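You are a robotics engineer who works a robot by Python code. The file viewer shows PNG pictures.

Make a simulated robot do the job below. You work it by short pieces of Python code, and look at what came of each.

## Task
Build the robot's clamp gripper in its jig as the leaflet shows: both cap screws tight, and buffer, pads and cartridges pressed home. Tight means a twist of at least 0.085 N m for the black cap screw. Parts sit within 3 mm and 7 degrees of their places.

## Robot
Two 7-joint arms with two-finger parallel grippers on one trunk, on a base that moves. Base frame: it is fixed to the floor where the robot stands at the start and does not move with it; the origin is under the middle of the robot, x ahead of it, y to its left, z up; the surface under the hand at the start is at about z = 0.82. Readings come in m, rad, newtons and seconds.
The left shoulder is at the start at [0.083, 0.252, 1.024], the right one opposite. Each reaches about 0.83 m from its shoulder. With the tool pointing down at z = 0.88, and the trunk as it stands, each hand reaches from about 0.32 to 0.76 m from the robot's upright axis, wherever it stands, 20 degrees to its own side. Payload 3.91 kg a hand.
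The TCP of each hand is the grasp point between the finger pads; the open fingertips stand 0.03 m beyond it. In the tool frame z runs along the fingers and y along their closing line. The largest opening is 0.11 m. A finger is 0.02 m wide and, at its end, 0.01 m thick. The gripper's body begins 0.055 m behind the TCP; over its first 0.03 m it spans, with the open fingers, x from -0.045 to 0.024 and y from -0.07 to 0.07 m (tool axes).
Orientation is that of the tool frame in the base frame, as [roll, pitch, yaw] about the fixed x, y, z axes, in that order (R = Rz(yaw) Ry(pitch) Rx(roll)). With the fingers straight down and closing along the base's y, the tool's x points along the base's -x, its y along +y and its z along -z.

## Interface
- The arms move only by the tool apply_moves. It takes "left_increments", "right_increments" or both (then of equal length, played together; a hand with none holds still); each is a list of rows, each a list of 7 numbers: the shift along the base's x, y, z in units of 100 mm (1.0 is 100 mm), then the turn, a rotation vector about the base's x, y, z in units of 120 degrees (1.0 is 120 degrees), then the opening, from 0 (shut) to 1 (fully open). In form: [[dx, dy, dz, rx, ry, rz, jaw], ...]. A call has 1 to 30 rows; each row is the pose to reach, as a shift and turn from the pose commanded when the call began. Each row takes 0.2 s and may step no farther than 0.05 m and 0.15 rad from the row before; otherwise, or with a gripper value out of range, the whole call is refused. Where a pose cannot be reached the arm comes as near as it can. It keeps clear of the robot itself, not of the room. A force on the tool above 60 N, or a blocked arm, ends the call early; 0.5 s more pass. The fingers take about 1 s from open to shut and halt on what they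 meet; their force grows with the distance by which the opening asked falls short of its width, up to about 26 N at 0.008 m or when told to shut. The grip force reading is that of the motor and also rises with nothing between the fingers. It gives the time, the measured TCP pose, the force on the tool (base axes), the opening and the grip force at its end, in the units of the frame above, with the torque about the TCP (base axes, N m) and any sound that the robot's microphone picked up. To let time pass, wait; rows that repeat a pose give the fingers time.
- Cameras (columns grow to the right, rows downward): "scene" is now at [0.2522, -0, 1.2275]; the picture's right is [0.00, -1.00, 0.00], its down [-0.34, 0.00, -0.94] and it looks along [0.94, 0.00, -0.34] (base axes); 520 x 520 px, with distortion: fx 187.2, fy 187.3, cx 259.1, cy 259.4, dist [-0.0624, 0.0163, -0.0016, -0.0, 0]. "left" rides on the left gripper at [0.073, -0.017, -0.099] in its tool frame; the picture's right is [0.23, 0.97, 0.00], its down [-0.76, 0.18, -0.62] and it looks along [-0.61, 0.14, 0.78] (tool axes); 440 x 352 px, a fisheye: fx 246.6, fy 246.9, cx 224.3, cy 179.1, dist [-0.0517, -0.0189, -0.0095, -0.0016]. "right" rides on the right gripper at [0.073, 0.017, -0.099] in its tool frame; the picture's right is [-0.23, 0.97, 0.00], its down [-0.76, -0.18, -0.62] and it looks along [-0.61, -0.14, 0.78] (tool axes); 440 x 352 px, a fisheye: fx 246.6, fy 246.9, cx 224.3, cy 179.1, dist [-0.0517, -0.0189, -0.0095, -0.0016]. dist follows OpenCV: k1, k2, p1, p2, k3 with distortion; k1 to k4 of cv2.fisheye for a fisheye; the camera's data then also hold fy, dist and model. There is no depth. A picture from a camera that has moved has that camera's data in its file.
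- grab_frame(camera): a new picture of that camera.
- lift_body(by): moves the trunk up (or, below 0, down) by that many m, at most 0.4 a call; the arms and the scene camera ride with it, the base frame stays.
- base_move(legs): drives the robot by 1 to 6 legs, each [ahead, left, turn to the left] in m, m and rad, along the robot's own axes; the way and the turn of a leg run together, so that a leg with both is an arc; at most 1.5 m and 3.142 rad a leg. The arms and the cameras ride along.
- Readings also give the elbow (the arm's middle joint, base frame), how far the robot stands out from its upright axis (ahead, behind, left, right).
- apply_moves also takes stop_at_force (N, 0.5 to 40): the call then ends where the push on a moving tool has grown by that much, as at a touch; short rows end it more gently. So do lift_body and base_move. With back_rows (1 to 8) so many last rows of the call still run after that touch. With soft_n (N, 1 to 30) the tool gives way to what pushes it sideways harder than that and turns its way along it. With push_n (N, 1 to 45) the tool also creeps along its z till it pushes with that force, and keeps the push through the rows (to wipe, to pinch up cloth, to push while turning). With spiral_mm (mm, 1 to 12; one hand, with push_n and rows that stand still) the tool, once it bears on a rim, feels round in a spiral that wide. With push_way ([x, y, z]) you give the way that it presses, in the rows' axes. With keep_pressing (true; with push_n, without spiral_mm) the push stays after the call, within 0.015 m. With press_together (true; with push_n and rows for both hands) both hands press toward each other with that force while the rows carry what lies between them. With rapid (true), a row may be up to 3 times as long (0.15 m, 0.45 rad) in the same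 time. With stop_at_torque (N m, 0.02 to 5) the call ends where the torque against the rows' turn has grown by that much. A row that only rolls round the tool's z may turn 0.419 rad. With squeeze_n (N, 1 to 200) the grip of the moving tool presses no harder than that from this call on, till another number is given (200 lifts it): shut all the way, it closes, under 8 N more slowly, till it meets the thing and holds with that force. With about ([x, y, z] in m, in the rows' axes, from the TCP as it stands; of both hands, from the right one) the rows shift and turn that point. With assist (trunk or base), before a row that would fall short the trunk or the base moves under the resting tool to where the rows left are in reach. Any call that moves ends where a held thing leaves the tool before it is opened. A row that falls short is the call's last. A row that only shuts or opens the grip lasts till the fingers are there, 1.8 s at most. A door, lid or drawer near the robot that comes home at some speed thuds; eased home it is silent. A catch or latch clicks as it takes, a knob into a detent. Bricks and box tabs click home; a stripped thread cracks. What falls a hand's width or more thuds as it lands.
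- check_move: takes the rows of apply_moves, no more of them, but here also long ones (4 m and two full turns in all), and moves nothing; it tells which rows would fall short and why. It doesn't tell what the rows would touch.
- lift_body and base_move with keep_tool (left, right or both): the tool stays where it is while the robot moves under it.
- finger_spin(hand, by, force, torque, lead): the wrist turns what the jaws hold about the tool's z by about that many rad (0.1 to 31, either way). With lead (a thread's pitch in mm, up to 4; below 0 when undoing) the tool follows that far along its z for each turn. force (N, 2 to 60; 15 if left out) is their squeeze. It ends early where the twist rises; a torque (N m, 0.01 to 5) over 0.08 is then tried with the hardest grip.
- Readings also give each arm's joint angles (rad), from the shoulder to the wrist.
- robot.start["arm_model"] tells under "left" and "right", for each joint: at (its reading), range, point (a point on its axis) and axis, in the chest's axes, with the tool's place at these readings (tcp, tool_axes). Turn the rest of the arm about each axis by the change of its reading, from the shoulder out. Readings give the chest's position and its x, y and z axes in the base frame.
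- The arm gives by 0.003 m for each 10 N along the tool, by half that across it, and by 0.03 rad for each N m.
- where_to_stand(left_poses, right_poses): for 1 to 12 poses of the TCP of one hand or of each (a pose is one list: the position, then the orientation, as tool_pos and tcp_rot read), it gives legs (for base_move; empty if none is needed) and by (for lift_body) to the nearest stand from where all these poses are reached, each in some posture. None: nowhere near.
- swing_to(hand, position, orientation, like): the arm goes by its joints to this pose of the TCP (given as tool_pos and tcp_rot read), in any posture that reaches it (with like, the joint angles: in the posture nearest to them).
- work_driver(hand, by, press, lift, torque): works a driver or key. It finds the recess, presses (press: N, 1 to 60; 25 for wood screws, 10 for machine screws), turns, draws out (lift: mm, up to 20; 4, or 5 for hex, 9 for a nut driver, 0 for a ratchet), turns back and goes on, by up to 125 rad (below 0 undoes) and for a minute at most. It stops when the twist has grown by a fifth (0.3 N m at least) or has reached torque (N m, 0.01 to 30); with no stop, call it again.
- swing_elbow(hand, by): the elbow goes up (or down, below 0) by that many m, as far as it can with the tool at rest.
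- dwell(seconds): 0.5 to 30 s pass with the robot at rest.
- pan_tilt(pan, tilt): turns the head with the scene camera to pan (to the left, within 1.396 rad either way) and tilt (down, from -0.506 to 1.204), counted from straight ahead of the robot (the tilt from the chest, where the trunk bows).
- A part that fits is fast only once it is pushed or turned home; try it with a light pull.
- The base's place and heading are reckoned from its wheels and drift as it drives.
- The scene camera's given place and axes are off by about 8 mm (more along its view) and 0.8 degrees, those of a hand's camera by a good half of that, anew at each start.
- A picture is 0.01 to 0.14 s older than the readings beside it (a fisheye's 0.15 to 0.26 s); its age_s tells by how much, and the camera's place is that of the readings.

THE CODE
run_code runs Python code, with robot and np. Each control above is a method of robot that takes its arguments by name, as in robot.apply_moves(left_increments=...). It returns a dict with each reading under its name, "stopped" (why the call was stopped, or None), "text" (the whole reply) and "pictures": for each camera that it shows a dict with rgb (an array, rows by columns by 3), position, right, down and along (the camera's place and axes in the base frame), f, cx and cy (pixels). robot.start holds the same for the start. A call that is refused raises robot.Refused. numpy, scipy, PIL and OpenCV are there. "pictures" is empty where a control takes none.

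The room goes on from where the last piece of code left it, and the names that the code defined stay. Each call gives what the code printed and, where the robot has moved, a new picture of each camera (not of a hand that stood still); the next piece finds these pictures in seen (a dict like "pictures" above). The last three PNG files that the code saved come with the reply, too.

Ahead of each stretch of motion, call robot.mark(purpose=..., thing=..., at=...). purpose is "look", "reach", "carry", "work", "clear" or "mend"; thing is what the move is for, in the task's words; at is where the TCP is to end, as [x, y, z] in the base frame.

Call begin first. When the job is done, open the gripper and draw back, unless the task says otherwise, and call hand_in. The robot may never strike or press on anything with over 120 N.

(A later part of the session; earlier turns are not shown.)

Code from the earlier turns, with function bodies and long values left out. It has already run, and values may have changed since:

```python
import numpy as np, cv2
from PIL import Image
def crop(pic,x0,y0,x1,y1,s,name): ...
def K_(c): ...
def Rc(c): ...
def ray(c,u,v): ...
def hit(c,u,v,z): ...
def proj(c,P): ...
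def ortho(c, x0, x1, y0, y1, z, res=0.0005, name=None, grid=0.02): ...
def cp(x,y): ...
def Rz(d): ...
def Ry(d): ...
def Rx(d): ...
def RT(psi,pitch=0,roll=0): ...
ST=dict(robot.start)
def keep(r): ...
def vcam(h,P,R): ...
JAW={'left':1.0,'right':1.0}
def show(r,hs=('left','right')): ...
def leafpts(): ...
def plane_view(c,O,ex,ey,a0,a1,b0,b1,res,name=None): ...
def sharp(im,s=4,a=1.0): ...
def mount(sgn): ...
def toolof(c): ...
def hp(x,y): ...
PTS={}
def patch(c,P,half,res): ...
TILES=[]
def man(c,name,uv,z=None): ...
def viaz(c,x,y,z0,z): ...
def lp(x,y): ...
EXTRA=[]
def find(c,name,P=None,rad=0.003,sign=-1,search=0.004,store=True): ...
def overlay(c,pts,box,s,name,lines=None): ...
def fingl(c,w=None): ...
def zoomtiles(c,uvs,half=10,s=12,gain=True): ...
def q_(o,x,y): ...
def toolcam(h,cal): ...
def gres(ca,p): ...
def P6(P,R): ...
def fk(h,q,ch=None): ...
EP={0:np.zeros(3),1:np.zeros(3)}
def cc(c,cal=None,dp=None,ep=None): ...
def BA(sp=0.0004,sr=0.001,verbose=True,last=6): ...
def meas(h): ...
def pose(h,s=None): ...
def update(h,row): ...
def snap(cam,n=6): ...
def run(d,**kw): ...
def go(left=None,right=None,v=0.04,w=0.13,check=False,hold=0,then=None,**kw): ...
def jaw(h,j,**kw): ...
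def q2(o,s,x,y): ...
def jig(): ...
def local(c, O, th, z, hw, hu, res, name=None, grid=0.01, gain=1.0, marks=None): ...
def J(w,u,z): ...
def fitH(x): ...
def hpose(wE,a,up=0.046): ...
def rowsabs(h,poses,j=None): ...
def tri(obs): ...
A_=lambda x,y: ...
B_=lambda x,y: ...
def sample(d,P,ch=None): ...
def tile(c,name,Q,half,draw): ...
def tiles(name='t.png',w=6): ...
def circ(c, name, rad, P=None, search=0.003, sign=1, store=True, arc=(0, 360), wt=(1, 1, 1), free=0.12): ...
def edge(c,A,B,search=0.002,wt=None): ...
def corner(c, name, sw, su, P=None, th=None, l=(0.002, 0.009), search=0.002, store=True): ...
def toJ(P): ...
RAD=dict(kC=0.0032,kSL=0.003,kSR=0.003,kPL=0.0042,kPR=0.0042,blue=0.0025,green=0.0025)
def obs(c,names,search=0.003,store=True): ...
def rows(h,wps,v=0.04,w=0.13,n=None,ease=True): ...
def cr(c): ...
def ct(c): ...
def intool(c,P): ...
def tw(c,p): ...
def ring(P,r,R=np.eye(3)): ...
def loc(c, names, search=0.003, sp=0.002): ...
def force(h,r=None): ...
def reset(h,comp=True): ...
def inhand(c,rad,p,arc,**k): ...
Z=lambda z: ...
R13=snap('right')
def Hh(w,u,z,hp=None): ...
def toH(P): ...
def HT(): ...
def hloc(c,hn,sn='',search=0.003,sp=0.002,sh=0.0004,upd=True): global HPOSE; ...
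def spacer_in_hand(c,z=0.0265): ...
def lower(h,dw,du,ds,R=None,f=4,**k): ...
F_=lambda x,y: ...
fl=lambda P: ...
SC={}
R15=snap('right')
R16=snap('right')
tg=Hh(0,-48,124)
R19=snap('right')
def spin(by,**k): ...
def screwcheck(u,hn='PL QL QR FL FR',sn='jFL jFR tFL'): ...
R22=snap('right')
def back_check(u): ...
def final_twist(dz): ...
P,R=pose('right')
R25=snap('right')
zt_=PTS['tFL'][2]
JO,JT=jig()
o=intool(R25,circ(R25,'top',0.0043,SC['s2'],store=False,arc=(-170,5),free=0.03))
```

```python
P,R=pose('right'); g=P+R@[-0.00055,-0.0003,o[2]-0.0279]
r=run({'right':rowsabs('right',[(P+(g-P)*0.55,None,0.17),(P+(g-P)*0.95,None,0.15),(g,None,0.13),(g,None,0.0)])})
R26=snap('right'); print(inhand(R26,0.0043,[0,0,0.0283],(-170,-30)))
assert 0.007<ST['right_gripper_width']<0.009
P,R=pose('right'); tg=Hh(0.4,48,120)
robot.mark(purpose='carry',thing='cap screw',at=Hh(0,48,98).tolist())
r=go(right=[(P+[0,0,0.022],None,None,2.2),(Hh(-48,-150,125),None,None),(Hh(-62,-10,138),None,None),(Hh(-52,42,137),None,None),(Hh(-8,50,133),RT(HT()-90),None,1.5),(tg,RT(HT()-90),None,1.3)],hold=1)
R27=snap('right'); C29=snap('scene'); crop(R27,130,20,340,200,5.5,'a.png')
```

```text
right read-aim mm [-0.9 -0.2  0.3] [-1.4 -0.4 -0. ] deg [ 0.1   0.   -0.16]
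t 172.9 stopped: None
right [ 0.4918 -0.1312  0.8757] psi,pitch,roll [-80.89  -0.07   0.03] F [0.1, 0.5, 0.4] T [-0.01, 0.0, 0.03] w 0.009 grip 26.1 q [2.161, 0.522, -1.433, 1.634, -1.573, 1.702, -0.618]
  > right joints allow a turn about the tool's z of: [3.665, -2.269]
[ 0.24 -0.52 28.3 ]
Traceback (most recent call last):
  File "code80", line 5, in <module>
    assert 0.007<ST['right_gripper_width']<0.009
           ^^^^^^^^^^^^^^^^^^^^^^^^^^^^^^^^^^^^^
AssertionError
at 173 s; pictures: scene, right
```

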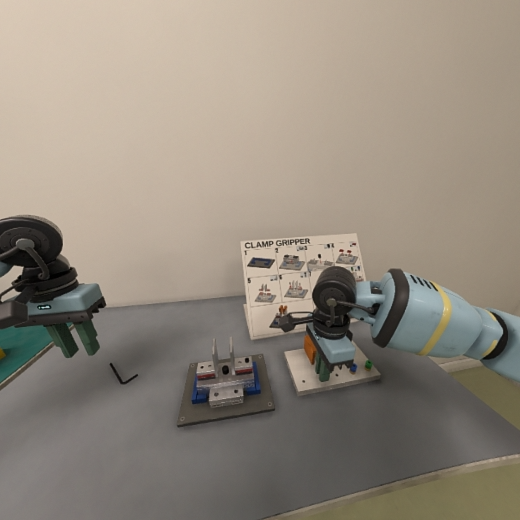

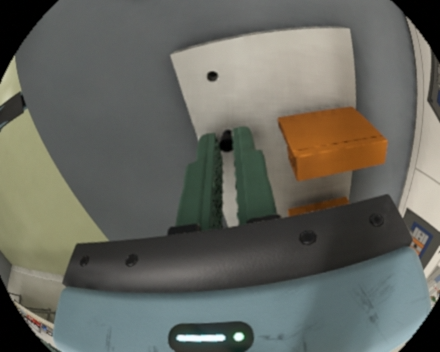

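```python
Image.fromarray(np.hstack([np.array(Image.fromarray(c['rgb'][105:175,195:260]).resize((650,700),Image.LANCZOS)) for c in(R16,R26)])).save('a.png')
loc(R26,'tFL tBL oS1'); TILES.clear()
```

```text
83 right {'tFL': [-0.3, 0.4], 'tBL': [-0.1, 0.7], 'oS1': [-0.3, 0.4]}
  dp [ 0.4 -0.4 -0.3 -0.  -0.2 -1.6] res {'tFL': 0.1, 'tBL': 0.18, 'oS1': 0.06}
  tool in jig [-0.0306 -0.2108  0.8754] tip [-0.0306 -0.2108  0.8426]
at 173 s; pictures: a.png
```

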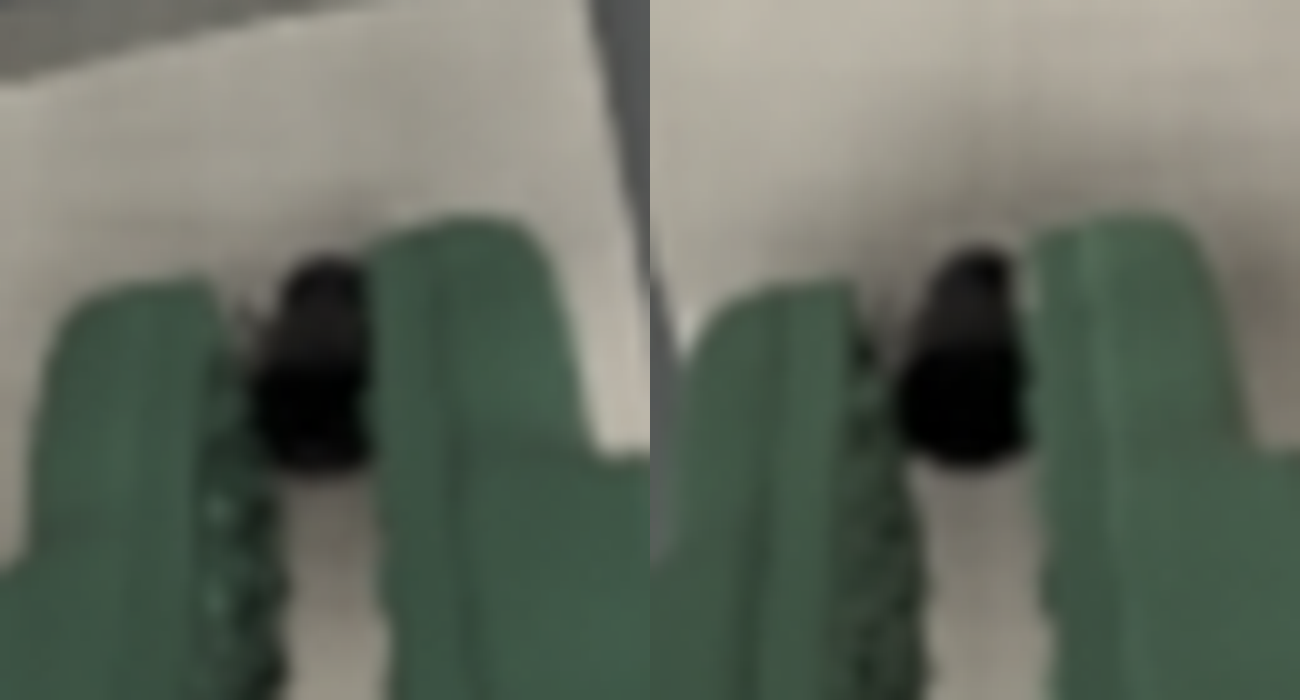

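```python
P,R=pose('right'); tg=Hh(0.4,48,120)
robot.mark(purpose='carry',thing='cap screw',at=Hh(0,48,98).tolist())
r=go(right=[(P+[0,0,0.022],None,None,2.2),(Hh(-48,-150,125),None,None),(Hh(-62,-10,138),None,None),(Hh(-52,42,137),None,None),(Hh(-8,50,133),RT(HT()-90),None,1.5),(tg,RT(HT()-90),None,1.3)],hold=1)
R27=snap('right'); C29=snap('scene'); crop(R27,130,20,340,200,5.5,'a.png')
```

```text
NOT MOVED 15 rows; right hand would fall short: row 11, 12, 13, 14, 15, 16 (row 11: the arm would meet the robot's body; short by 0.008 m and 0.0 rad; the last pose is in reach with the trunk moved by 0.1 m; with assist the robot looks for a place from which the rows are in reach)
Traceback (most recent call last):
  File "code82", line 4, in <module>
    r=go(right=[(P+[0,0,0.022],None,None,2.2),(Hh(-48,-150,125),None,None),(Hh(-62,-10,138),None,None),(Hh(-52,42,137),None,None),(Hh(-8,50,133),RT(HT()-90),None,1.5),(tg,RT(HT()-90),None,1.3)],hold=1)
  File "code19", line 44, in go
    if 'short' in r['text']: raise RuntimeError('would fall short')
                             ^^^^^^^^^^^^^^^^^^^^^^^^^^^^^^^^^^^^^^
RuntimeError: would fall short
at 173 s; pictures: scene
```

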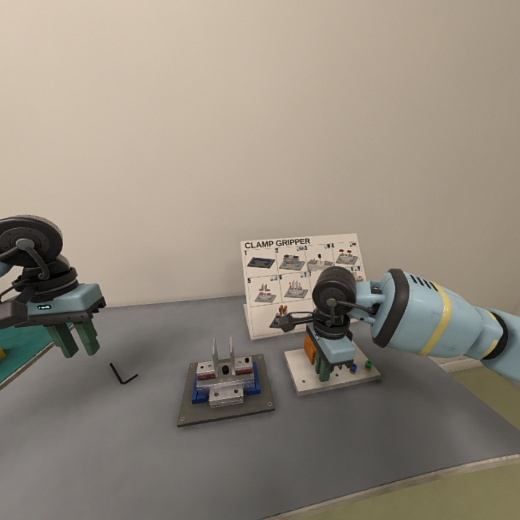

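```python
P,R=pose('right')
r=go(right=[(P+[0,0,0.022],None,None,2.2),(P+[-0.035,0.012,0.078],None,None)])
r=keep(robot.base_move(legs=[[0.03,0.10,0]])); reset('left'); reset('right'); show(r); print(ST['robot x, y, heading'],ST['chest position'])
EP[3]=np.zeros(3); EPN=3
R27=snap('right'); C29=snap('scene'); L29=snap('left'); TILES.clear()
for n in 'jFL jFR jBL jBR tFL tBL tFR oS1'.split(): print(n,proj(cc(R27),PTS[n]),proj(cc(C29),PTS[n]))
```

```text
right read-aim mm [ 1.2 -0.4  0.7] [0.1 0.5 0. ] deg [ 0.04 -0.05 -0.08]
t 174.6 stopped: None
right [ 0.4571 -0.1192  0.9538] psi,pitch,roll [-80.92  -0.08   0.05] F [0.0, -0.6, -0.5] T [-0.03, 0.01, 0.0] w 0.0089 grip 25.9 q [2.33, 0.52, -1.435, 1.707, -1.401, 1.763, -0.515]
  > right joints allow a turn about the tool's z of: [3.491, -2.443]
t 176.5 stopped: None
left [0.481  0.4355 0.9892] psi,pitch,roll [ 8.87 -0.17 -0.38] F [0.2, -0.1, -0.8] T [-0.03, -0.01, -0.01] w 0.0285 grip 0.0 q [2.443, 1.011, -1.477, 1.73, -1.363, 1.866, -2.231]
right [ 0.4872 -0.0215  0.9527] psi,pitch,roll [-80.94  -0.06   0.05] F [-0.7, 0.9, -0.4] T [0.02, -0.03, 0.01] w 0.0089 grip 25.8 q [2.33, 0.518, -1.435, 1.705, -1.401, 1.763, -0.517]
[-0.0285, 0.0963, -0.005] [0.0391, 0.097, 1.0374]
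jFL [[135.81673626 -46.67352866]] [[230.31892259 437.37701579]]
jFR [[177.70634602  90.6394358 ]] [[321.17328623 418.83576243]]
jBL [[260.29344545 -69.08642194]] [[229.25698363 376.42994437]]
jBR [[303.32996389  65.76570249]] [[299.10097897 365.43782024]]
tFL [[206.0795498  146.17832758]] [[348.83681084 404.40614125]]
tBL [[310.46113957 126.1364694 ]] [[323.41250802 359.87746024]]
tFR [[242.03559106 254.31588703]] [[431.61723066 385.13646324]]
oS1 [[229.38825046 158.02873361]] [[351.91359884 392.77922393]]
at 176 s; pictures: scene, right, left
```

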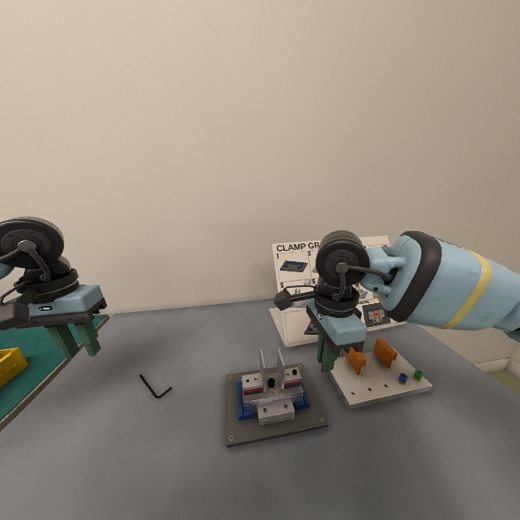

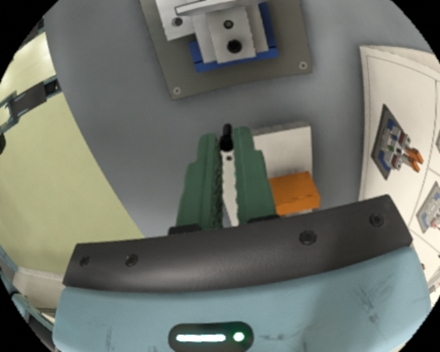

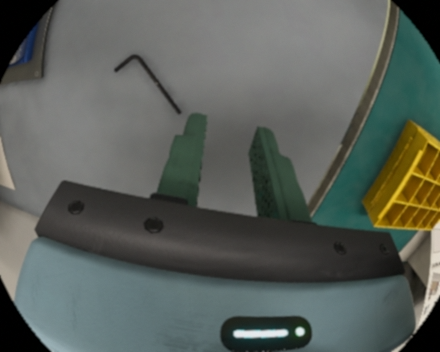

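```python
obs(C29,'jFL jFR jBL jBR tFL tFR oS1 oB',0.005); obs(R27,'jFR jBR tBL oS1',0.005)
BA(sp=0.001,sr=0.002,verbose=('jF',),last=2); JO,JT=jig(); print(JO,JT)
hloc(C29,'PL PR QL QR FL FR','jFL jFR jBL jBR',sh=0.001)
tg=Hh(0.4,48,120)
r=go(right=[(Hh(-55,-55,134),None,None),(Hh(-61,0,137),None,None),(Hh(-50,43,137),None,None),(Hh(-8,50,132),RT(HT()-90),None,1.5),(tg,RT(HT()-90),None,1.3)],hold=1)
R28=snap('right'); C30=snap('scene'); crop(R28,130,20,340,200,5.5,'a.png')
```

```text
85 scene {'jFL': [-0.6, -0.6], 'jFR': [-0.7, -0.8], 'jBL': [-0.6, -0.8], 'jBR': [-0.5, -1.5], 'tFL': [-0.6, -1.1], 'tFR': [-0.7, -1.8], 'oS1': [-0.7, -1.3], 'oB': [-0.4, -1.4]}
84 right {'jFR': [-0.9, 0.6], 'jBR': [-0.5, 0.7], 'tBL': [-0.4, 0.7], 'oS1': [-0.8, 0.3]}
left [-3.   3.2  3.7 -6.4  5.5 -0.7  2.   1.7 -0.8] +- [0.2 0.8 1.1 2.2 2.3 0.9 1.5 1.8 2. ]
right [-2.1 -0.8 -0.8 -1.2  3.3  4.9  0.2  2.1 -0. ] +- [0.2 0.8 1.1 2.1 2.2 0.9 1.3 2.  1.8]
scene [  1.2  -4.5   2.1  -1.5 -10.2  19.2   0.1  -1.2   0. ] +- [1.  1.5 1.5 3.3 1.9 1.7 2.1 1.3 2.2]
{0: array([0. , 1.4, 1. ]), 1: array([0.6, 0.3, 1.2]), 2: array([-0.8,  0.1, -0.1]), 3: array([0., 0., 0.])}
jFL [0.4135 0.1565 0.828 ] [0.9 0.9 1.4]
jFR [ 0.4412 -0.013   0.8279] [0.9 0.9 1.4]
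84 right [-0.  -0.4 -0.5 -0.2 -0.2 -0.6] {'jFR': 0.07, 'jBR': 0.05, 'tBL': 0.09, 'oS1': 0.04}
85 scene [ 0.   0.3 -0.3  0.9  0.3  0.6] {'jFL': 0.06, 'jFR': 0.08, 'jBL': 0.04, 'jBR': 0.19, 'tFL': 0.02, 'tFR': 0.03, 'oS1': 0.08, 'oB': 0.1}
cost 71.64293881257711
[0.48750835 0.08150527 0.82797764] 9.268680163938987
85 scene dp [ 0.1  0.5 -0.4  0.5  0.2  0.6] housing [ 0.3 -0.3 -1.7] res {'PL': 0.39, 'PR': 0.07, 'QL': 0.21, 'QR': 0.2, 'FL': 0.38, 'FR': 0.22, 'jFL': 0.05, 'jFR': 0.05, 'jBL': 0.05, 'jBR': 0.2}
   right read-aim mm [-0.2  1.9 -1.7] [-0.1  0.9 -0.3] deg [ 0.07 -0.04 -0.13]
t 178.7 stopped: None
right [0.4805 0.1295 0.9468] psi,pitch,roll [-80.9   -0.04   0.03] F [0.4, -0.4, -0.2] T [0.0, 0.04, 0.0] w 0.0089 grip 26.4 q [2.344, 0.105, -1.466, 1.429, -1.415, 1.714, -0.384]
  > right joints allow a turn about the tool's z of: [3.491, -2.618]
at 179 s; pictures: scene, right, a.png
```

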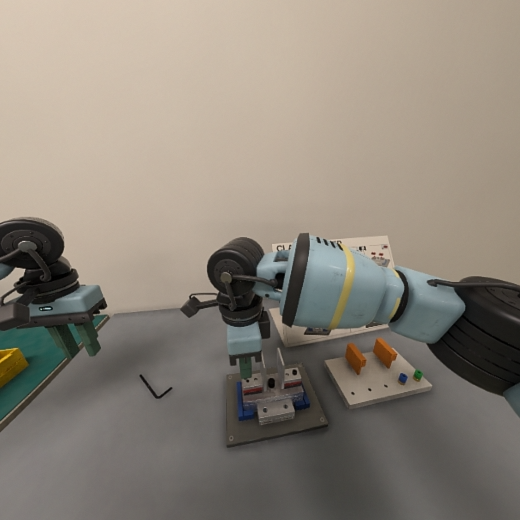

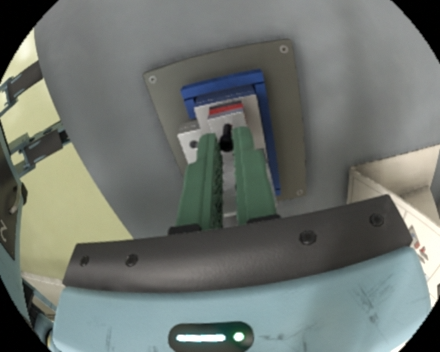

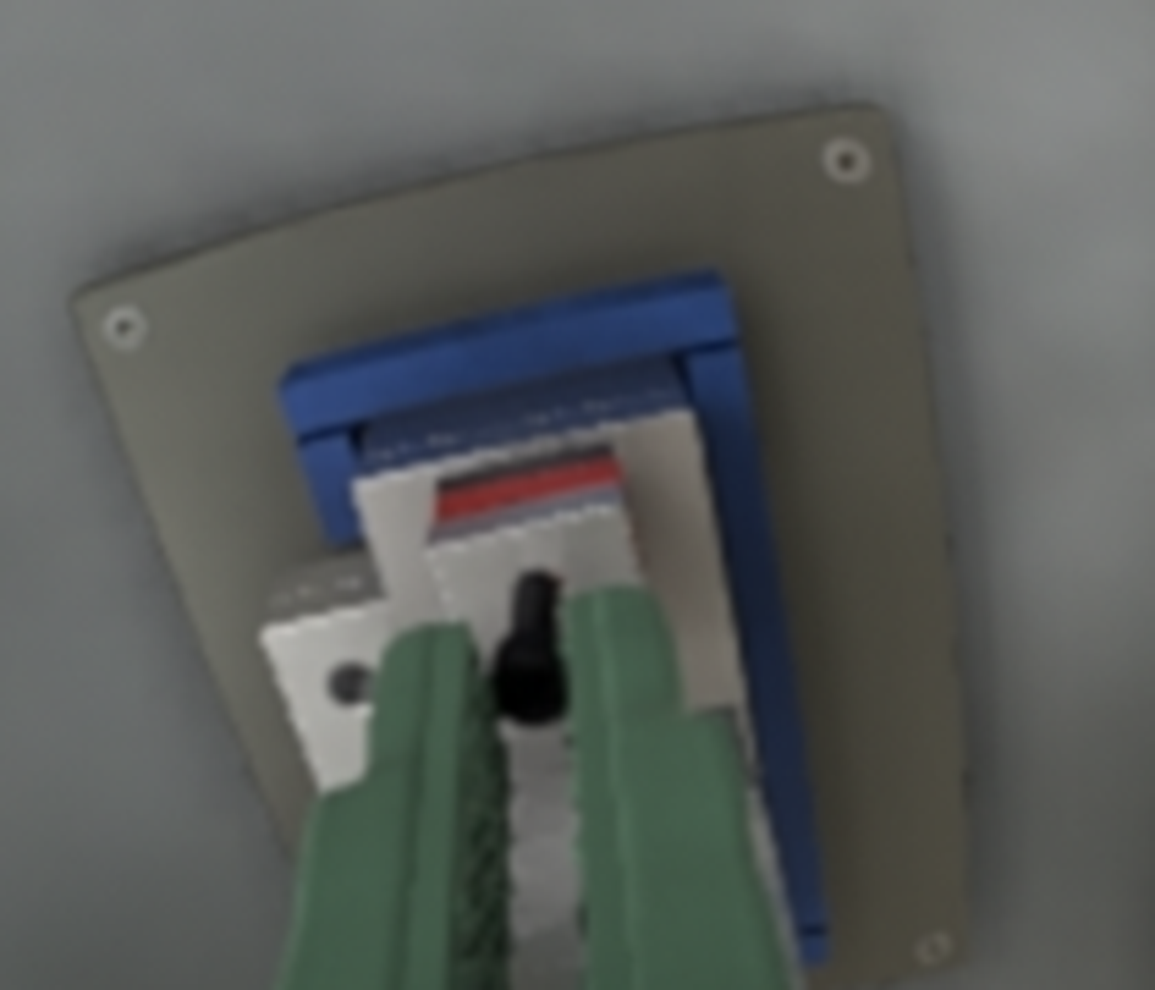

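```python
hloc(R28,'FL BL QL','jFL jBL jBR')
print('hole by scene',toH(circ(C29,'hole',0.003,Hh(0,48,60),store=False)))
print('foot corners',toH(corner(R28,'f',1,-1,Hh(-13,58,60),store=False)),toH(corner(R28,'f',-1,-1,Hh(13,58,60),store=False)))
for z in(0.0273,0.0283):
    q=inhand(R28,0.0043,[0,0,z],(-170,-30)); print(q,toH(tw(R28,q/1000)))
for z in(0.0523,0.0533):
    q=inhand(R27,0.0022,[0,0,z],(10,175)); print(q,toH(tw(R28,q/1000)))
tiles(); overlay(C30,[],(232,362,267,394),28,'a.png',[ring(tw(R28,[0.0007,-0.0003,0.0523]),0.0022),ring(Hh(0.4,48,60),0.003)]);
```

```text
87 right dp [-0.8  1.5 -0.6 -0.2 -0.4 -0.7] housing [ 0.4 -0.3 -3.8] res {'FL': 0.05, 'BL': 0.11, 'QL': 0.06, 'jFL': 0.14, 'jBL': 0.06, 'jBR': 0.1}
  TCP in housing [ -0.3  50.4 118.8] tip [-0.2 50.4 86.3] yaw,tilt [-89.99   0.02   0.05]
hole by scene [ 0.12114326 47.76412643 60.        ]
foot corners [-12.95358576  57.41016944  60.        ] [12.94834038 58.01475528 60.        ]
[ 0.78 -0.27 27.3 ] [-0.49574672 51.18772736 91.53626442]
[ 0.16 -0.4  28.3 ] [-0.62470555 50.56813065 90.53587973]
[ 1.27  0.5  52.3 ] [ 0.29746034 51.68851534 66.53720376]
[ 0.8   0.41 53.3 ] [ 0.20847504 51.21892565 65.53692023]
at 179 s; pictures: t.png, a.png
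```

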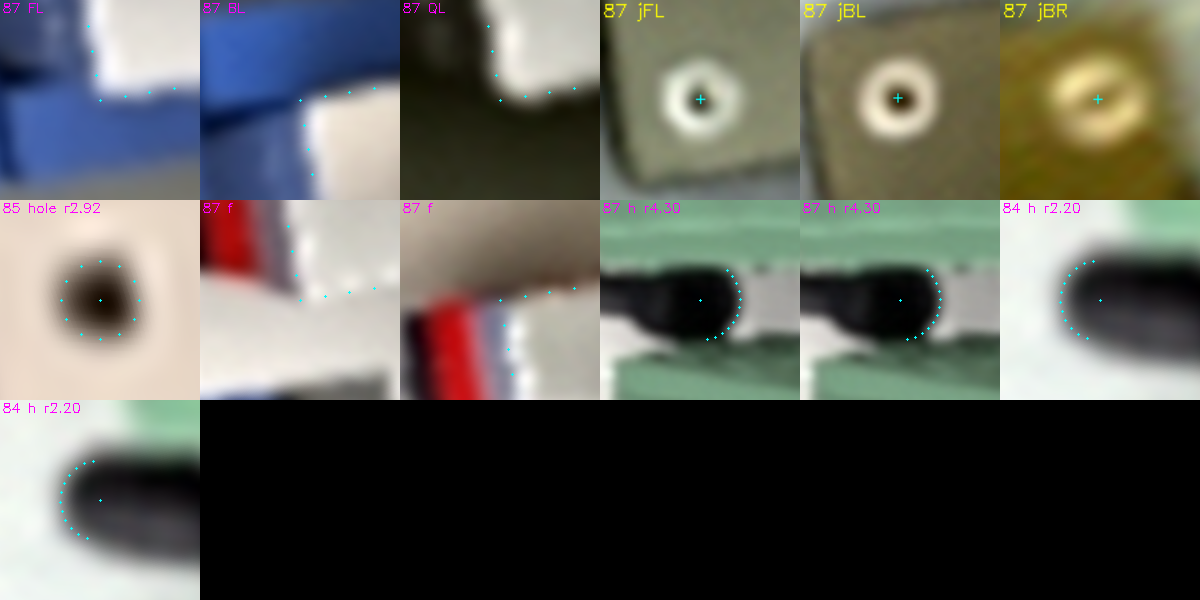

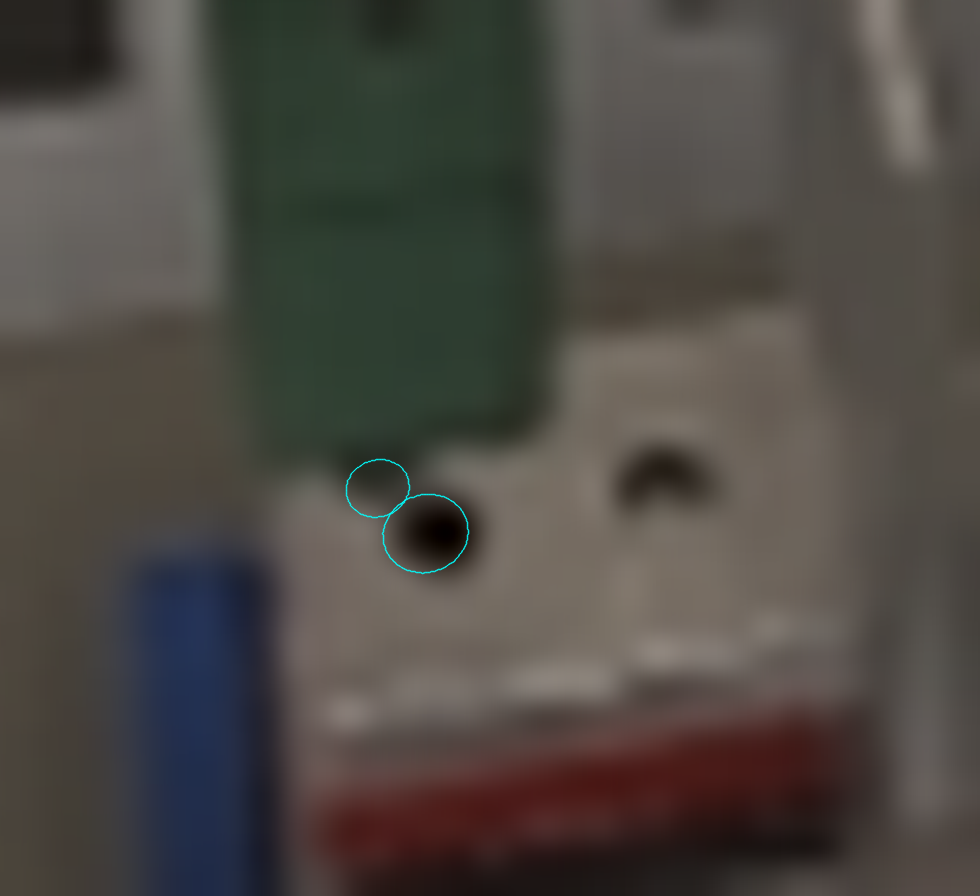

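```python
def shift(h,dw,du,dz,R=None):
    P,_=pose(h); g=P+Rz(HT())@np.array([dw,du,dz])/1000
    return run({h:rowsabs(h,[(P+(g-P)*0.7,R),(P+(g-P)*0.98,R),(g,R)])})
r=shift('right',-0.2,-3.3,-4,RT(HT()-90))
R29=snap('right'); hloc(R29,'FL BL QL','jFL jBL jBR'); print(toH(tw(R29,[0.00105,0.00045,0.0528]))); TILES.clear()
```

```text
right read-aim mm [-0.5 -0.4 -0.3] [-1.7 -0.6  0.3] deg [ 0.1  -0.08 -0.03]
t 179.4 stopped: None
right [0.4805 0.126  0.9428] psi,pitch,roll [-80.96  -0.03   0.03] F [-0.2, -0.2, 0.2] T [0.02, 0.03, 0.02] w 0.0089 grip 25.9 q [2.339, 0.12, -1.47, 1.447, -1.419, 1.709, -0.382]
  > right joints allow a turn about the tool's z of: [3.665, -2.618]
89 right dp [-0.4  0.4  0.3  0.  -0.3 -0.5] housing [ 0.5 -0.2 -2.7] res {'FL': 0.07, 'BL': 0.08, 'QL': 0.02, 'jFL': 0.1, 'jBL': 0.05, 'jBR': 0.04}
  TCP in housing [ -0.7  45.8 115.7] tip [-0.7 45.8 83.2] yaw,tilt [-90.1    0.03   0.05]
[-0.25084361 46.87104436 62.89108294]
at 179 s; pictures: scene, right
```

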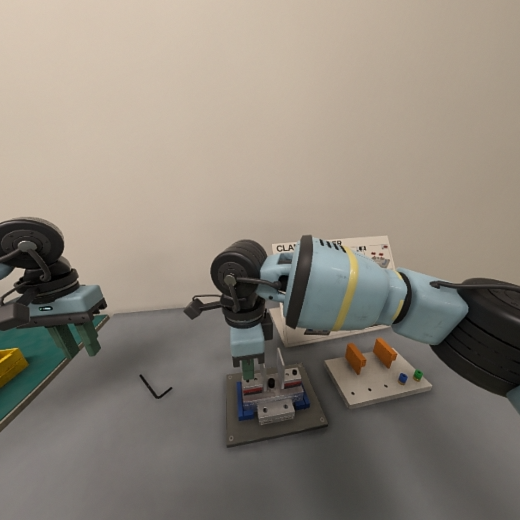

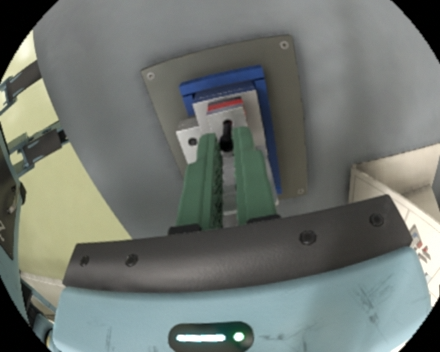

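```python
P,R=pose('right'); B=Rz(HT())
ps=[(P+B@np.array([dw,0.8,-d])/1000,RT(HT()-90)) for dw,d in((0.3,0.7),(0.3,2),(0.3,4),(0.4,6.5),(0.6,9.5),(0.7,12.5),(0.8,15.5),(0.8,17.5),(0.8,19),(0.8,20.5),(0.8,22))]
r=run({'right':rowsabs('right',ps)},stop_at_force=3.5)
R30=snap('right'); hloc(R30,'FL BL QL','jFL jBL'); print(inhand(R30,0.0043,[0,0,0.0283],(-170,-30))); TILES.clear(); crop(R30,130,20,340,200,5.5,'a.png')
```

```text
t 182.4 stopped: stopped in row 11 (right hand): the force on the tool changed by as much as was asked; the commanded pose now lies on the row's line, as far along as the tool got
right [0.4815 0.1263 0.9242] psi,pitch,roll [-80.95  -0.13   0.05] F [0.9, 1.5, 0.8] T [-0.01, 0.02, -0.03] w 0.0089 grip 26.1 q [2.309, 0.122, -1.487, 1.457, -1.443, 1.684, -0.379]
  > right joints allow a turn about the tool's z of: [3.84, -2.618]
  > stopped in row 11 (right hand): the force on the tool changed by as much as was asked; the commanded pose now lies on the row's line, as far along as the tool got
90 right dp [-0.3  0.6  0.  -0.1  0.2 -0.3] housing [ 0.4 -0.3 -3.6] res {'FL': 0.06, 'BL': 0.05, 'QL': 0.08, 'jFL': 0.04, 'jBL': 0.06}
  TCP in housing [ 0.4 46.2 96.9] tip [ 0.4 46.3 64.4] yaw,tilt [-90.03   0.13   0.04]
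[ 0.56 -0.4  28.3 ]
at 182 s; pictures: scene, right, a.png
```

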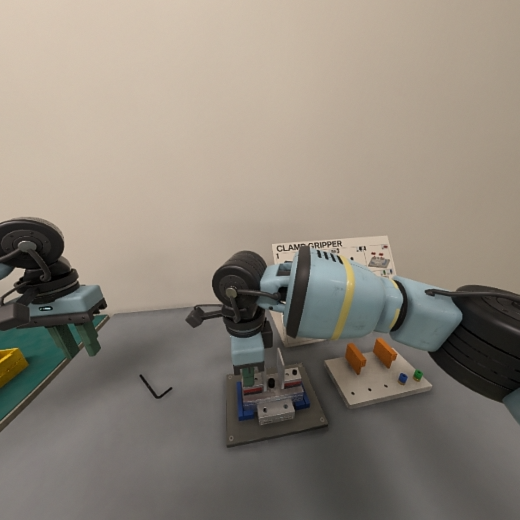

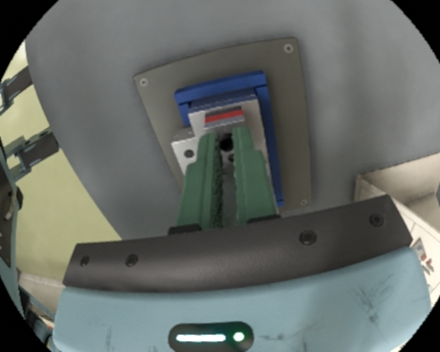

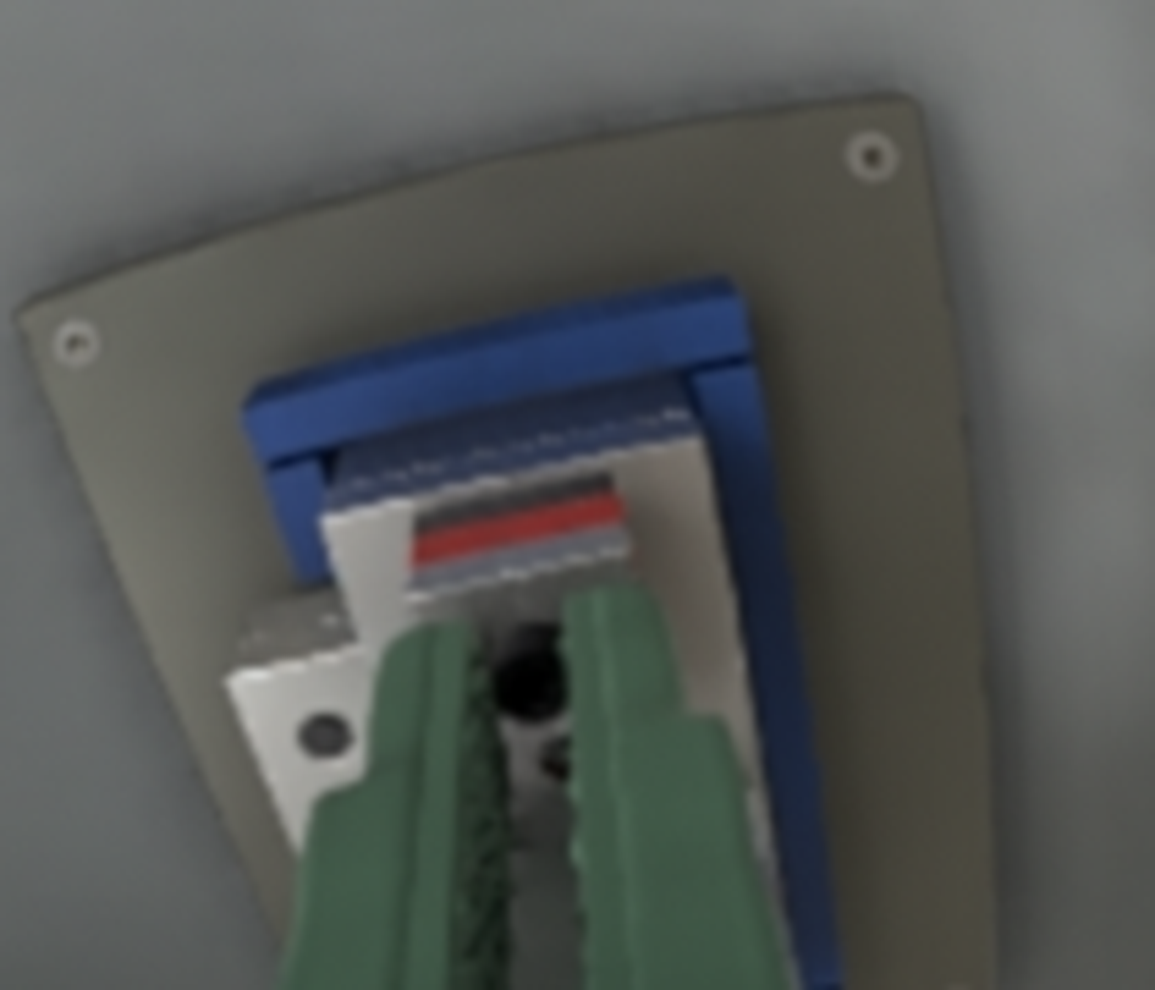

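```python
P,R=pose('right'); g=P+B@[0,0.0015,0.0007]; Rg=RT(HT()-90)
robot.mark(purpose='work',thing='cap screw',at=(g-[0,0,0.004]).tolist())
r=run({'right':rowsabs('right',[(P,Rg,0.125),(g,Rg,0.125),(g,Rg,0.0),(g-[0,0,0.0012],Rg,0.0)])})
R31=snap('right'); hloc(R31,'FL BL QL','jFL jBL'); print(inhand(R31,0.0043,[0,0,0.0283],(-170,-30))); TILES.clear()
t=toH(ct(R31)); assert abs(t[1]-47.9)<0.9 and abs(t[0]-0.4)<0.9
r=spin(18.85,force=20,torque=0.12,lead=0.8)
R32=snap('right'); crop(R32,130,0,400,200,4.5,'a.png')
```

```text
right read-aim mm [-1.5  0.9  0.5] [-0.7 -0.4  1.6] deg [-0.42 -0.03 -0.02]
t 183.9 stopped: None
right [0.4807 0.1279 0.9242] psi,pitch,roll [-80.95   0.19  -0.02] F [0.4, -0.2, 2.8] T [-0.03, 0.04, 0.03] w 0.0089 grip 26.0 q [2.311, 0.112, -1.491, 1.449, -1.443, 1.689, -0.379]
  > right joints allow a turn about the tool's z of: [3.84, -2.618]
91 right dp [ 0.1  0.4 -0.4 -0.2  0.1 -0.2] housing [ 0.4 -0.4 -2.5] res {'FL': 0.06, 'BL': 0.05, 'QL': 0.12, 'jFL': 0.05, 'jBL': 0.05}
  TCP in housing [ 0.4 47.6 96.4] tip [ 0.3 47.5 63.9] yaw,tilt [-90.08  -0.2   -0.02]
[-1.01 -0.57 28.3 ]
t 224.9 stopped: None
right [0.4806 0.1276 0.9207] psi,pitch,roll [98.98 -0.27  0.28] F [0.7, 0.3, 0.2] T [0.02, 0.0, 0.0] w 0.0167 grip 0.1 q [2.416, 0.113, -1.635, 1.447, -1.321, 1.573, 2.742]
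  > left_mean force: [-0.31, 0.17, -0.07]
  > right_mean force: [-0.13, -0.13, 0.35]
  > fingers rolled: 18.85
  > strokes: 7
at 225 s; pictures: scene, right, a.png
```

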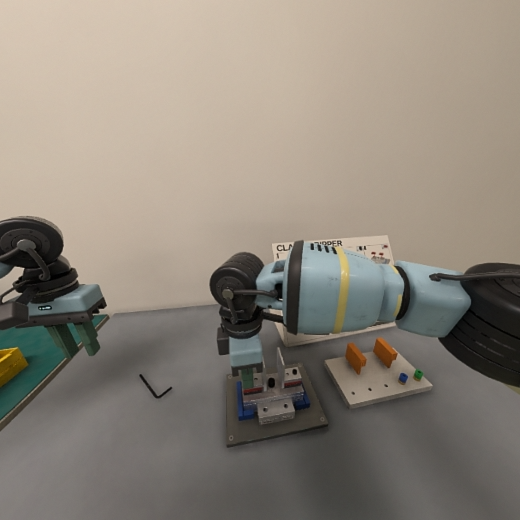

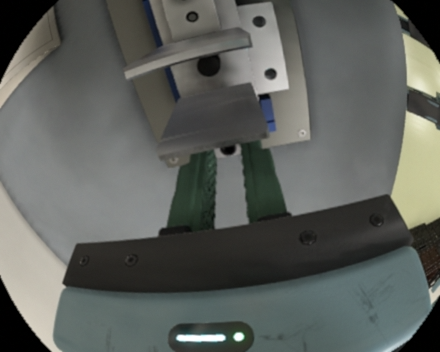

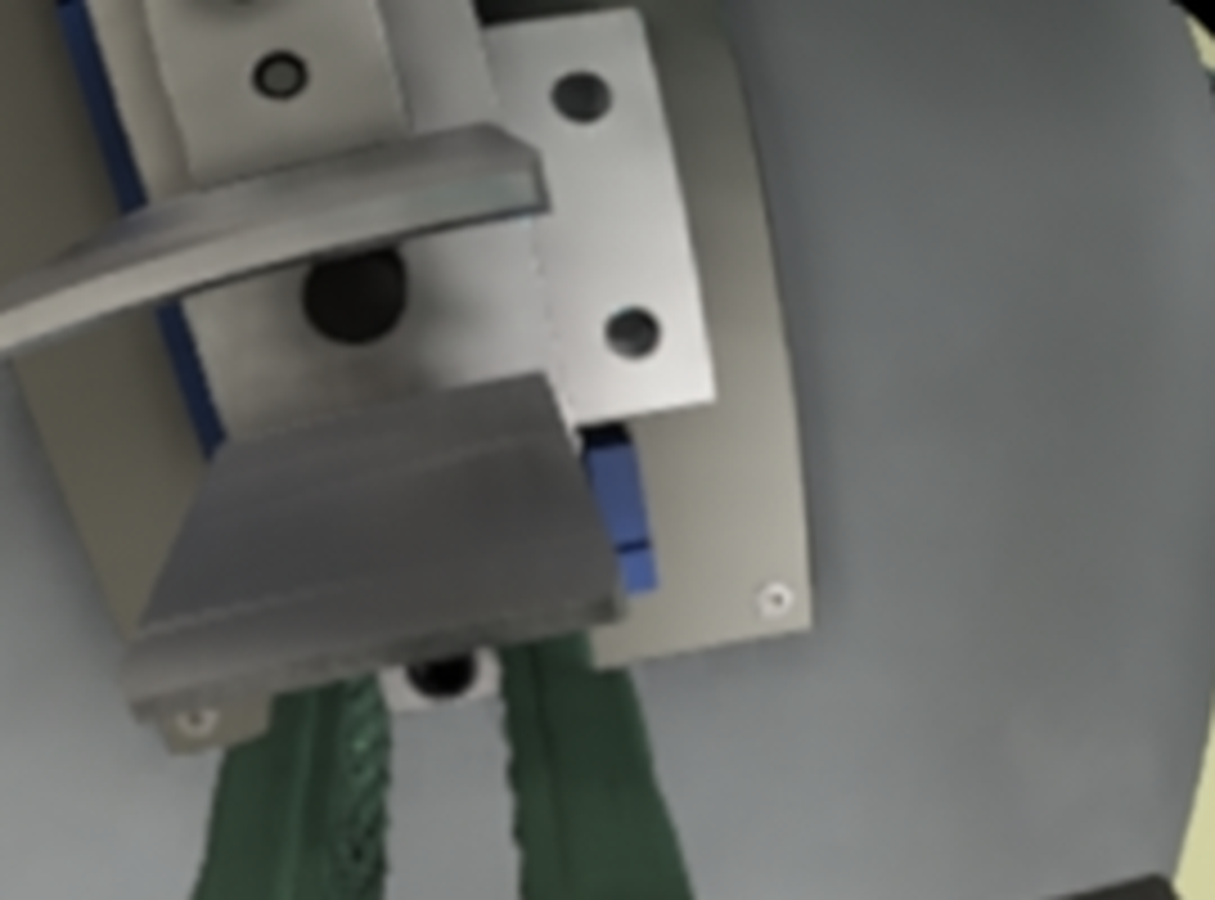

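```python
hloc(R32,'PL PR QL','jFL jBL')
print([(z,toH(circ(R32,'top',0.0043,Hh(0,48,z),store=False,arc=(25,175),free=0.02)).round(2)) for z in(65,67,69)])
print('foot end',toH(Hh(0,58,60)+edge(R32,Hh(-5,58,60),Hh(5,58,60))),inhand(R32,0.0043,[-0.001,0,0.0283],(25,175))); tiles()
```

```text
92 right dp [ 0.   0.7 -0.7 -0.5  1.1 -1.6] housing [ 0.5 -0.4 -2.4] res {'PL': 0.08, 'PR': 0.23, 'QL': 0.49, 'jFL': 0.29, 'jBL': 0.33}
  TCP in housing [ 0.1 47.7 92.5] tip [-0.1 47.5 60. ] yaw,tilt [89.76  0.29  0.34]
[(65, array([ 0.11, 49.28, 65.  ])), (67, array([-0.12, 48.01, 67.  ])), (69, array([-0.37, 46.74, 69.  ]))]
foot end [-0.         56.30188767 60.        ] [-2.23 -0.24 28.29]
at 225 s; pictures: t.png
```

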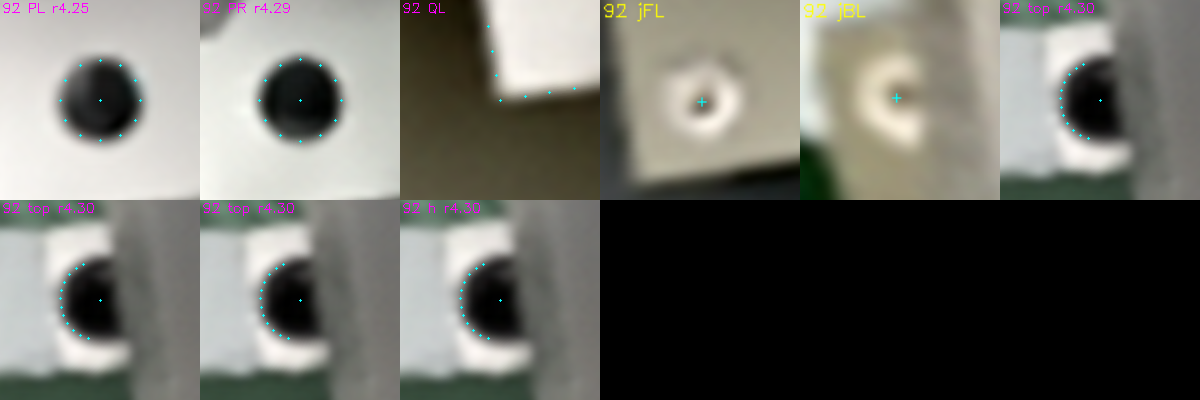

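```python
P,R=pose('right'); g=P+B@[-0.0001,0.0002,0.0022]
r=run({'right':rowsabs('right',[(g,RT(99,0,0.05))])})
r=spin(16,force=20,torque=0.12,lead=0.8)
R33=snap('right'); crop(R33,130,0,400,200,4.5,'a.png')
```

```text
right read-aim mm [ 1.5  1.6 -0.9] [0.5 1.4 0.7] deg [ 0.1   0.2  -0.07]
t 225.3 stopped: None
right [0.481  0.1285 0.9228] psi,pitch,roll [98.97  0.06  0.13] F [0.1, 0.5, 0.1] T [0.01, 0.0, 0.02] w 0.0167 grip 0.1 q [2.416, 0.115, -1.63, 1.443, -1.319, 1.569, 2.738]
  > right joints allow a turn about the tool's z of: [0.698, -5.76]
t 254.6 stopped: the twist at the wrist rose to the torque asked for
right [0.4812 0.128  0.9227] psi,pitch,roll [-63.14  -0.55   0.05] F [-0.3, -0.4, 0.0] T [-0.01, 0.02, 0.03] w 0.0158 grip 0.0 q [2.227, 0.11, -1.381, 1.454, -1.529, 1.765, -0.684]
  > left_mean force: [-0.12, 0.08, -0.01]
  > right_mean force: [0.11, -0.24, 0.16]
  > fingers rolled: 6.999
  > strokes: 6
  > stopped: the twist at the wrist rose to the torque asked for
at 255 s; pictures: scene, right, a.png
```

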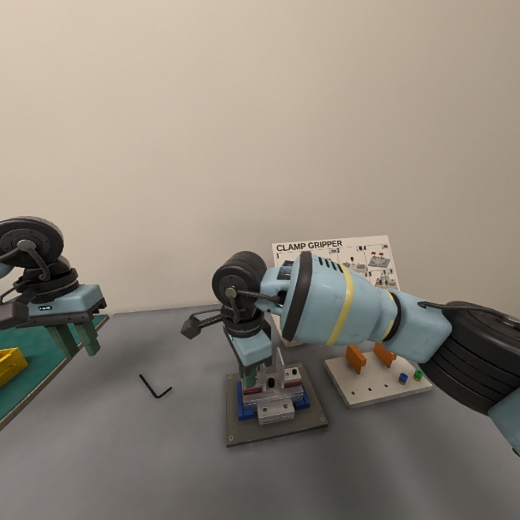

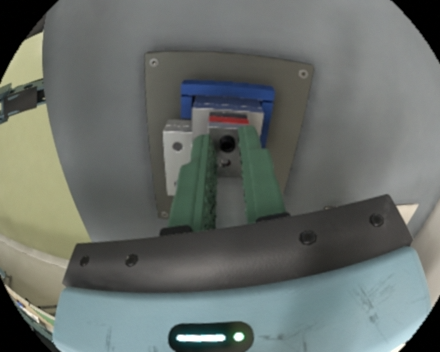

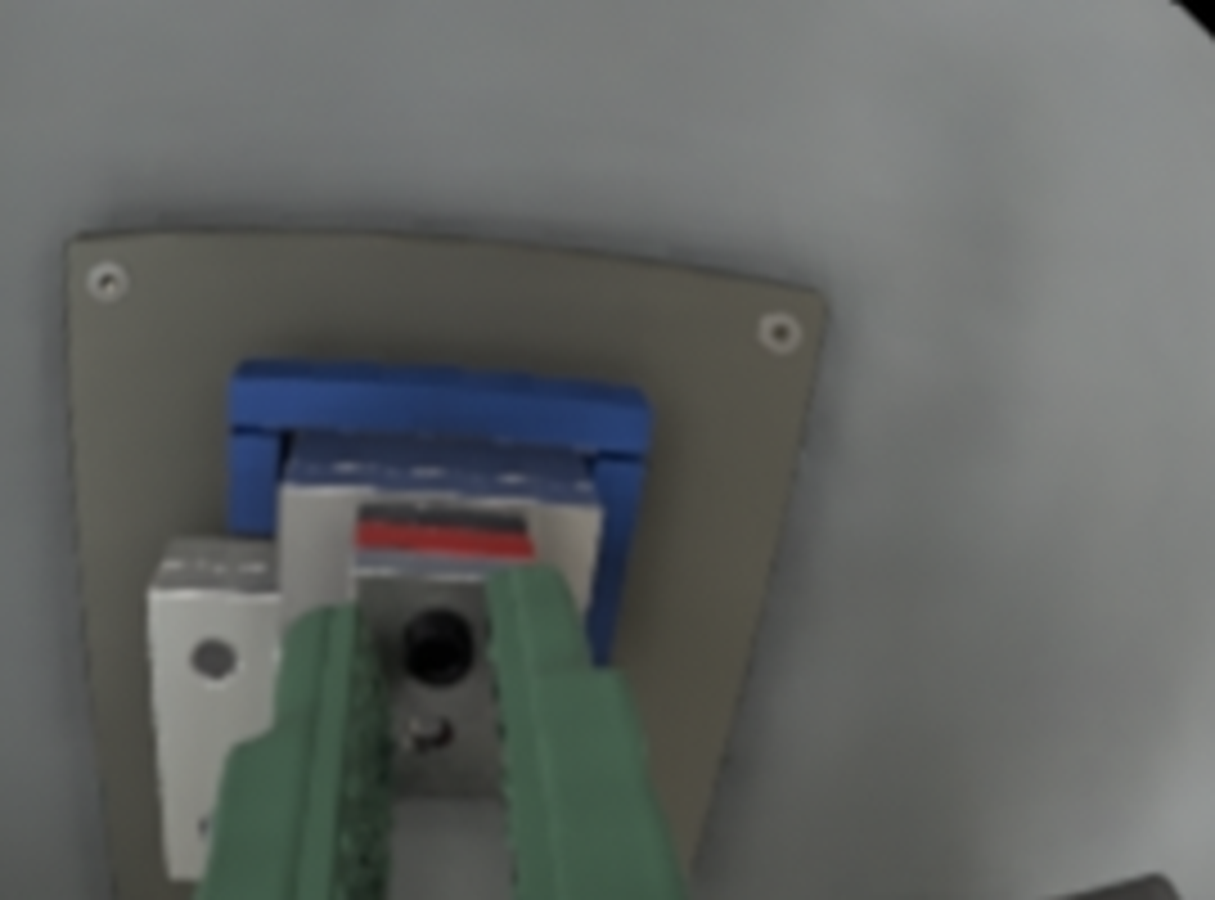

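```python
hloc(R33,'PL FL BL QL','jFL jBL')
print([(z,toH(circ(R33,'top',0.0043,Hh(0,48,z),store=False,arc=(-150,20),free=0.02)).round(2)) for z in(65,66,67)])
print([(z,toH(circ(R33,'und',0.0043,Hh(0,48,z),store=False,arc=(30,200),free=0.02)).round(2)) for z in(60,61)]); TILES.clear()
tz=toH(tw(R33,[0,0,0.0325]))[2]
final_twist((61.3-tz)/1000)
```

```text
93 right dp [-0.6  1.2 -0.3  0.   0.3  0.2] housing [ 0.5 -0.2 -3.2] res {'PL': 0.18, 'FL': 0.05, 'BL': 0.06, 'QL': 0.09, 'jFL': 0.09, 'jBL': 0.12}
  TCP in housing [ 0.2 48.3 95. ] tip [ 0.1 48.7 62.5] yaw,tilt [-72.22   0.56   0.04]
[(65, array([ 0.25, 47.18, 65.  ])), (66, array([ 0.17, 47.8 , 66.  ])), (67, array([ 0.09, 48.43, 67.  ]))]
[(60, array([-0.24, 48.23, 60.  ])), (61, array([-0.28, 48.76, 61.  ]))]
   right read-aim mm [-1.3  0.7 -0.1] [-1.2  0.   0.6] deg [ 0.26 -0.09  0.45]
t 256.3 stopped: None
right [0.4806 0.1281 0.9216] psi,pitch,roll [-73.94  -0.65   0.13] F [0.4, 1.4, 0.7] T [0.03, 0.0, 0.15] w 0.0081 grip 25.8 q [2.227, 0.113, -1.382, 1.464, -1.532, 1.758, -0.494]
  > right joints allow a turn about the tool's z of: [3.491, -2.443]
   right read-aim mm [-2.2  1.6  0.6] [-0.4 -0.3  0.6] deg [0.19 0.06 0.1 ]
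t 256.8 stopped: None
right [0.4802 0.1283 0.9218] psi,pitch,roll [-76.91  -0.71   0.12] F [0.3, 0.9, 0.0] T [0.0, 0.0, 0.15] w 0.0081 grip 25.7 q [2.227, 0.113, -1.382, 1.463, -1.531, 1.758, -0.44]
  > right joints allow a turn about the tool's z of: [3.491, -2.443]
   right read-aim mm [-0.5 -1.  -0.2] [-0.  -0.4  0.4] deg [0.06 0.12 0.23]
t 257.5 stopped: None
right [0.4802 0.1281 0.9218] psi,pitch,roll [-79.85  -0.73   0.09] F [0.3, 0.2, -0.7] T [0.01, -0.01, 0.11] w 0.0086 grip 25.7 q [2.227, 0.113, -1.382, 1.461, -1.529, 1.758, -0.391]
  > right joints allow a turn about the tool's z of: [3.316, -2.618]
twist [0.15, 0.15, 0.11]
at 257 s; pictures: scene, right
```

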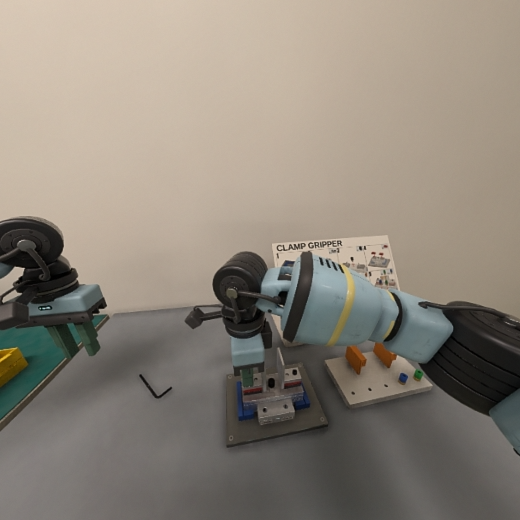

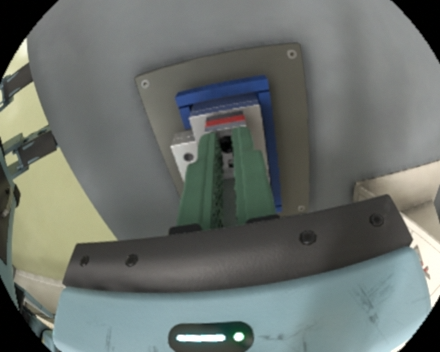

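```python
P,R=pose('right')
robot.mark(purpose='clear',thing='cap screw',at=(P+[0,0,0.05]).tolist())
r=jaw('right',0.14)
tg=Hh(0.3,-48,100)
robot.mark(purpose='reach',thing='cap screw',at=Hh(0.3,-48,93.6).tolist())
Rg=RT(HT()-90)
r=go(right=[(Hh(0,47,140),Rg,0.15,1.5),(Hh(0,20,160),Rg,None,1),(Hh(0,-22,160),Rg,None,1),(Hh(0,-49,142),Rg,None,1.3),(tg,Rg,0.15,2)],hold=1)
R34=snap('right'); crop(R34,130,0,400,200,4.5,'a.png')
```

```text
right read-aim mm [ 0.2 -0.7  0.1] [-0.1 -0.2  0.4] deg [ 0.06  0.12 -0.53]
t 258.0 stopped: None
right [0.4802 0.128  0.9219] psi,pitch,roll [-79.97  -0.75   0.07] F [-0.1, 0.5, 0.3] T [0.04, -0.05, -0.01] w 0.0155 grip 0.1 q [2.227, 0.113, -1.382, 1.461, -1.529, 1.758, -0.38]
  > left_mean force: [0.05, -0.03, 0.09]
  > right_mean force: [0.11, -0.38, -0.08]
  > right joints allow a turn about the tool's z of: [3.316, -2.618]
   right read-aim mm [-0.3 -0.5 -0.8] [ 0.2 -2.3 -0.5] deg [-0.01  0.07 -0.  ]
t 260.3 stopped: None
right [0.4959 0.0335 0.9271] psi,pitch,roll [-80.92  -0.    -0.03] F [0.1, 0.1, 0.9] T [-0.01, 0.01, -0.01] w 0.0155 grip 0.1 q [2.306, 0.368, -1.478, 1.604, -1.438, 1.709, -0.476]
  > right joints allow a turn about the tool's z of: [3.491, -2.443]
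at 260 s; pictures: scene, right, a.png
```

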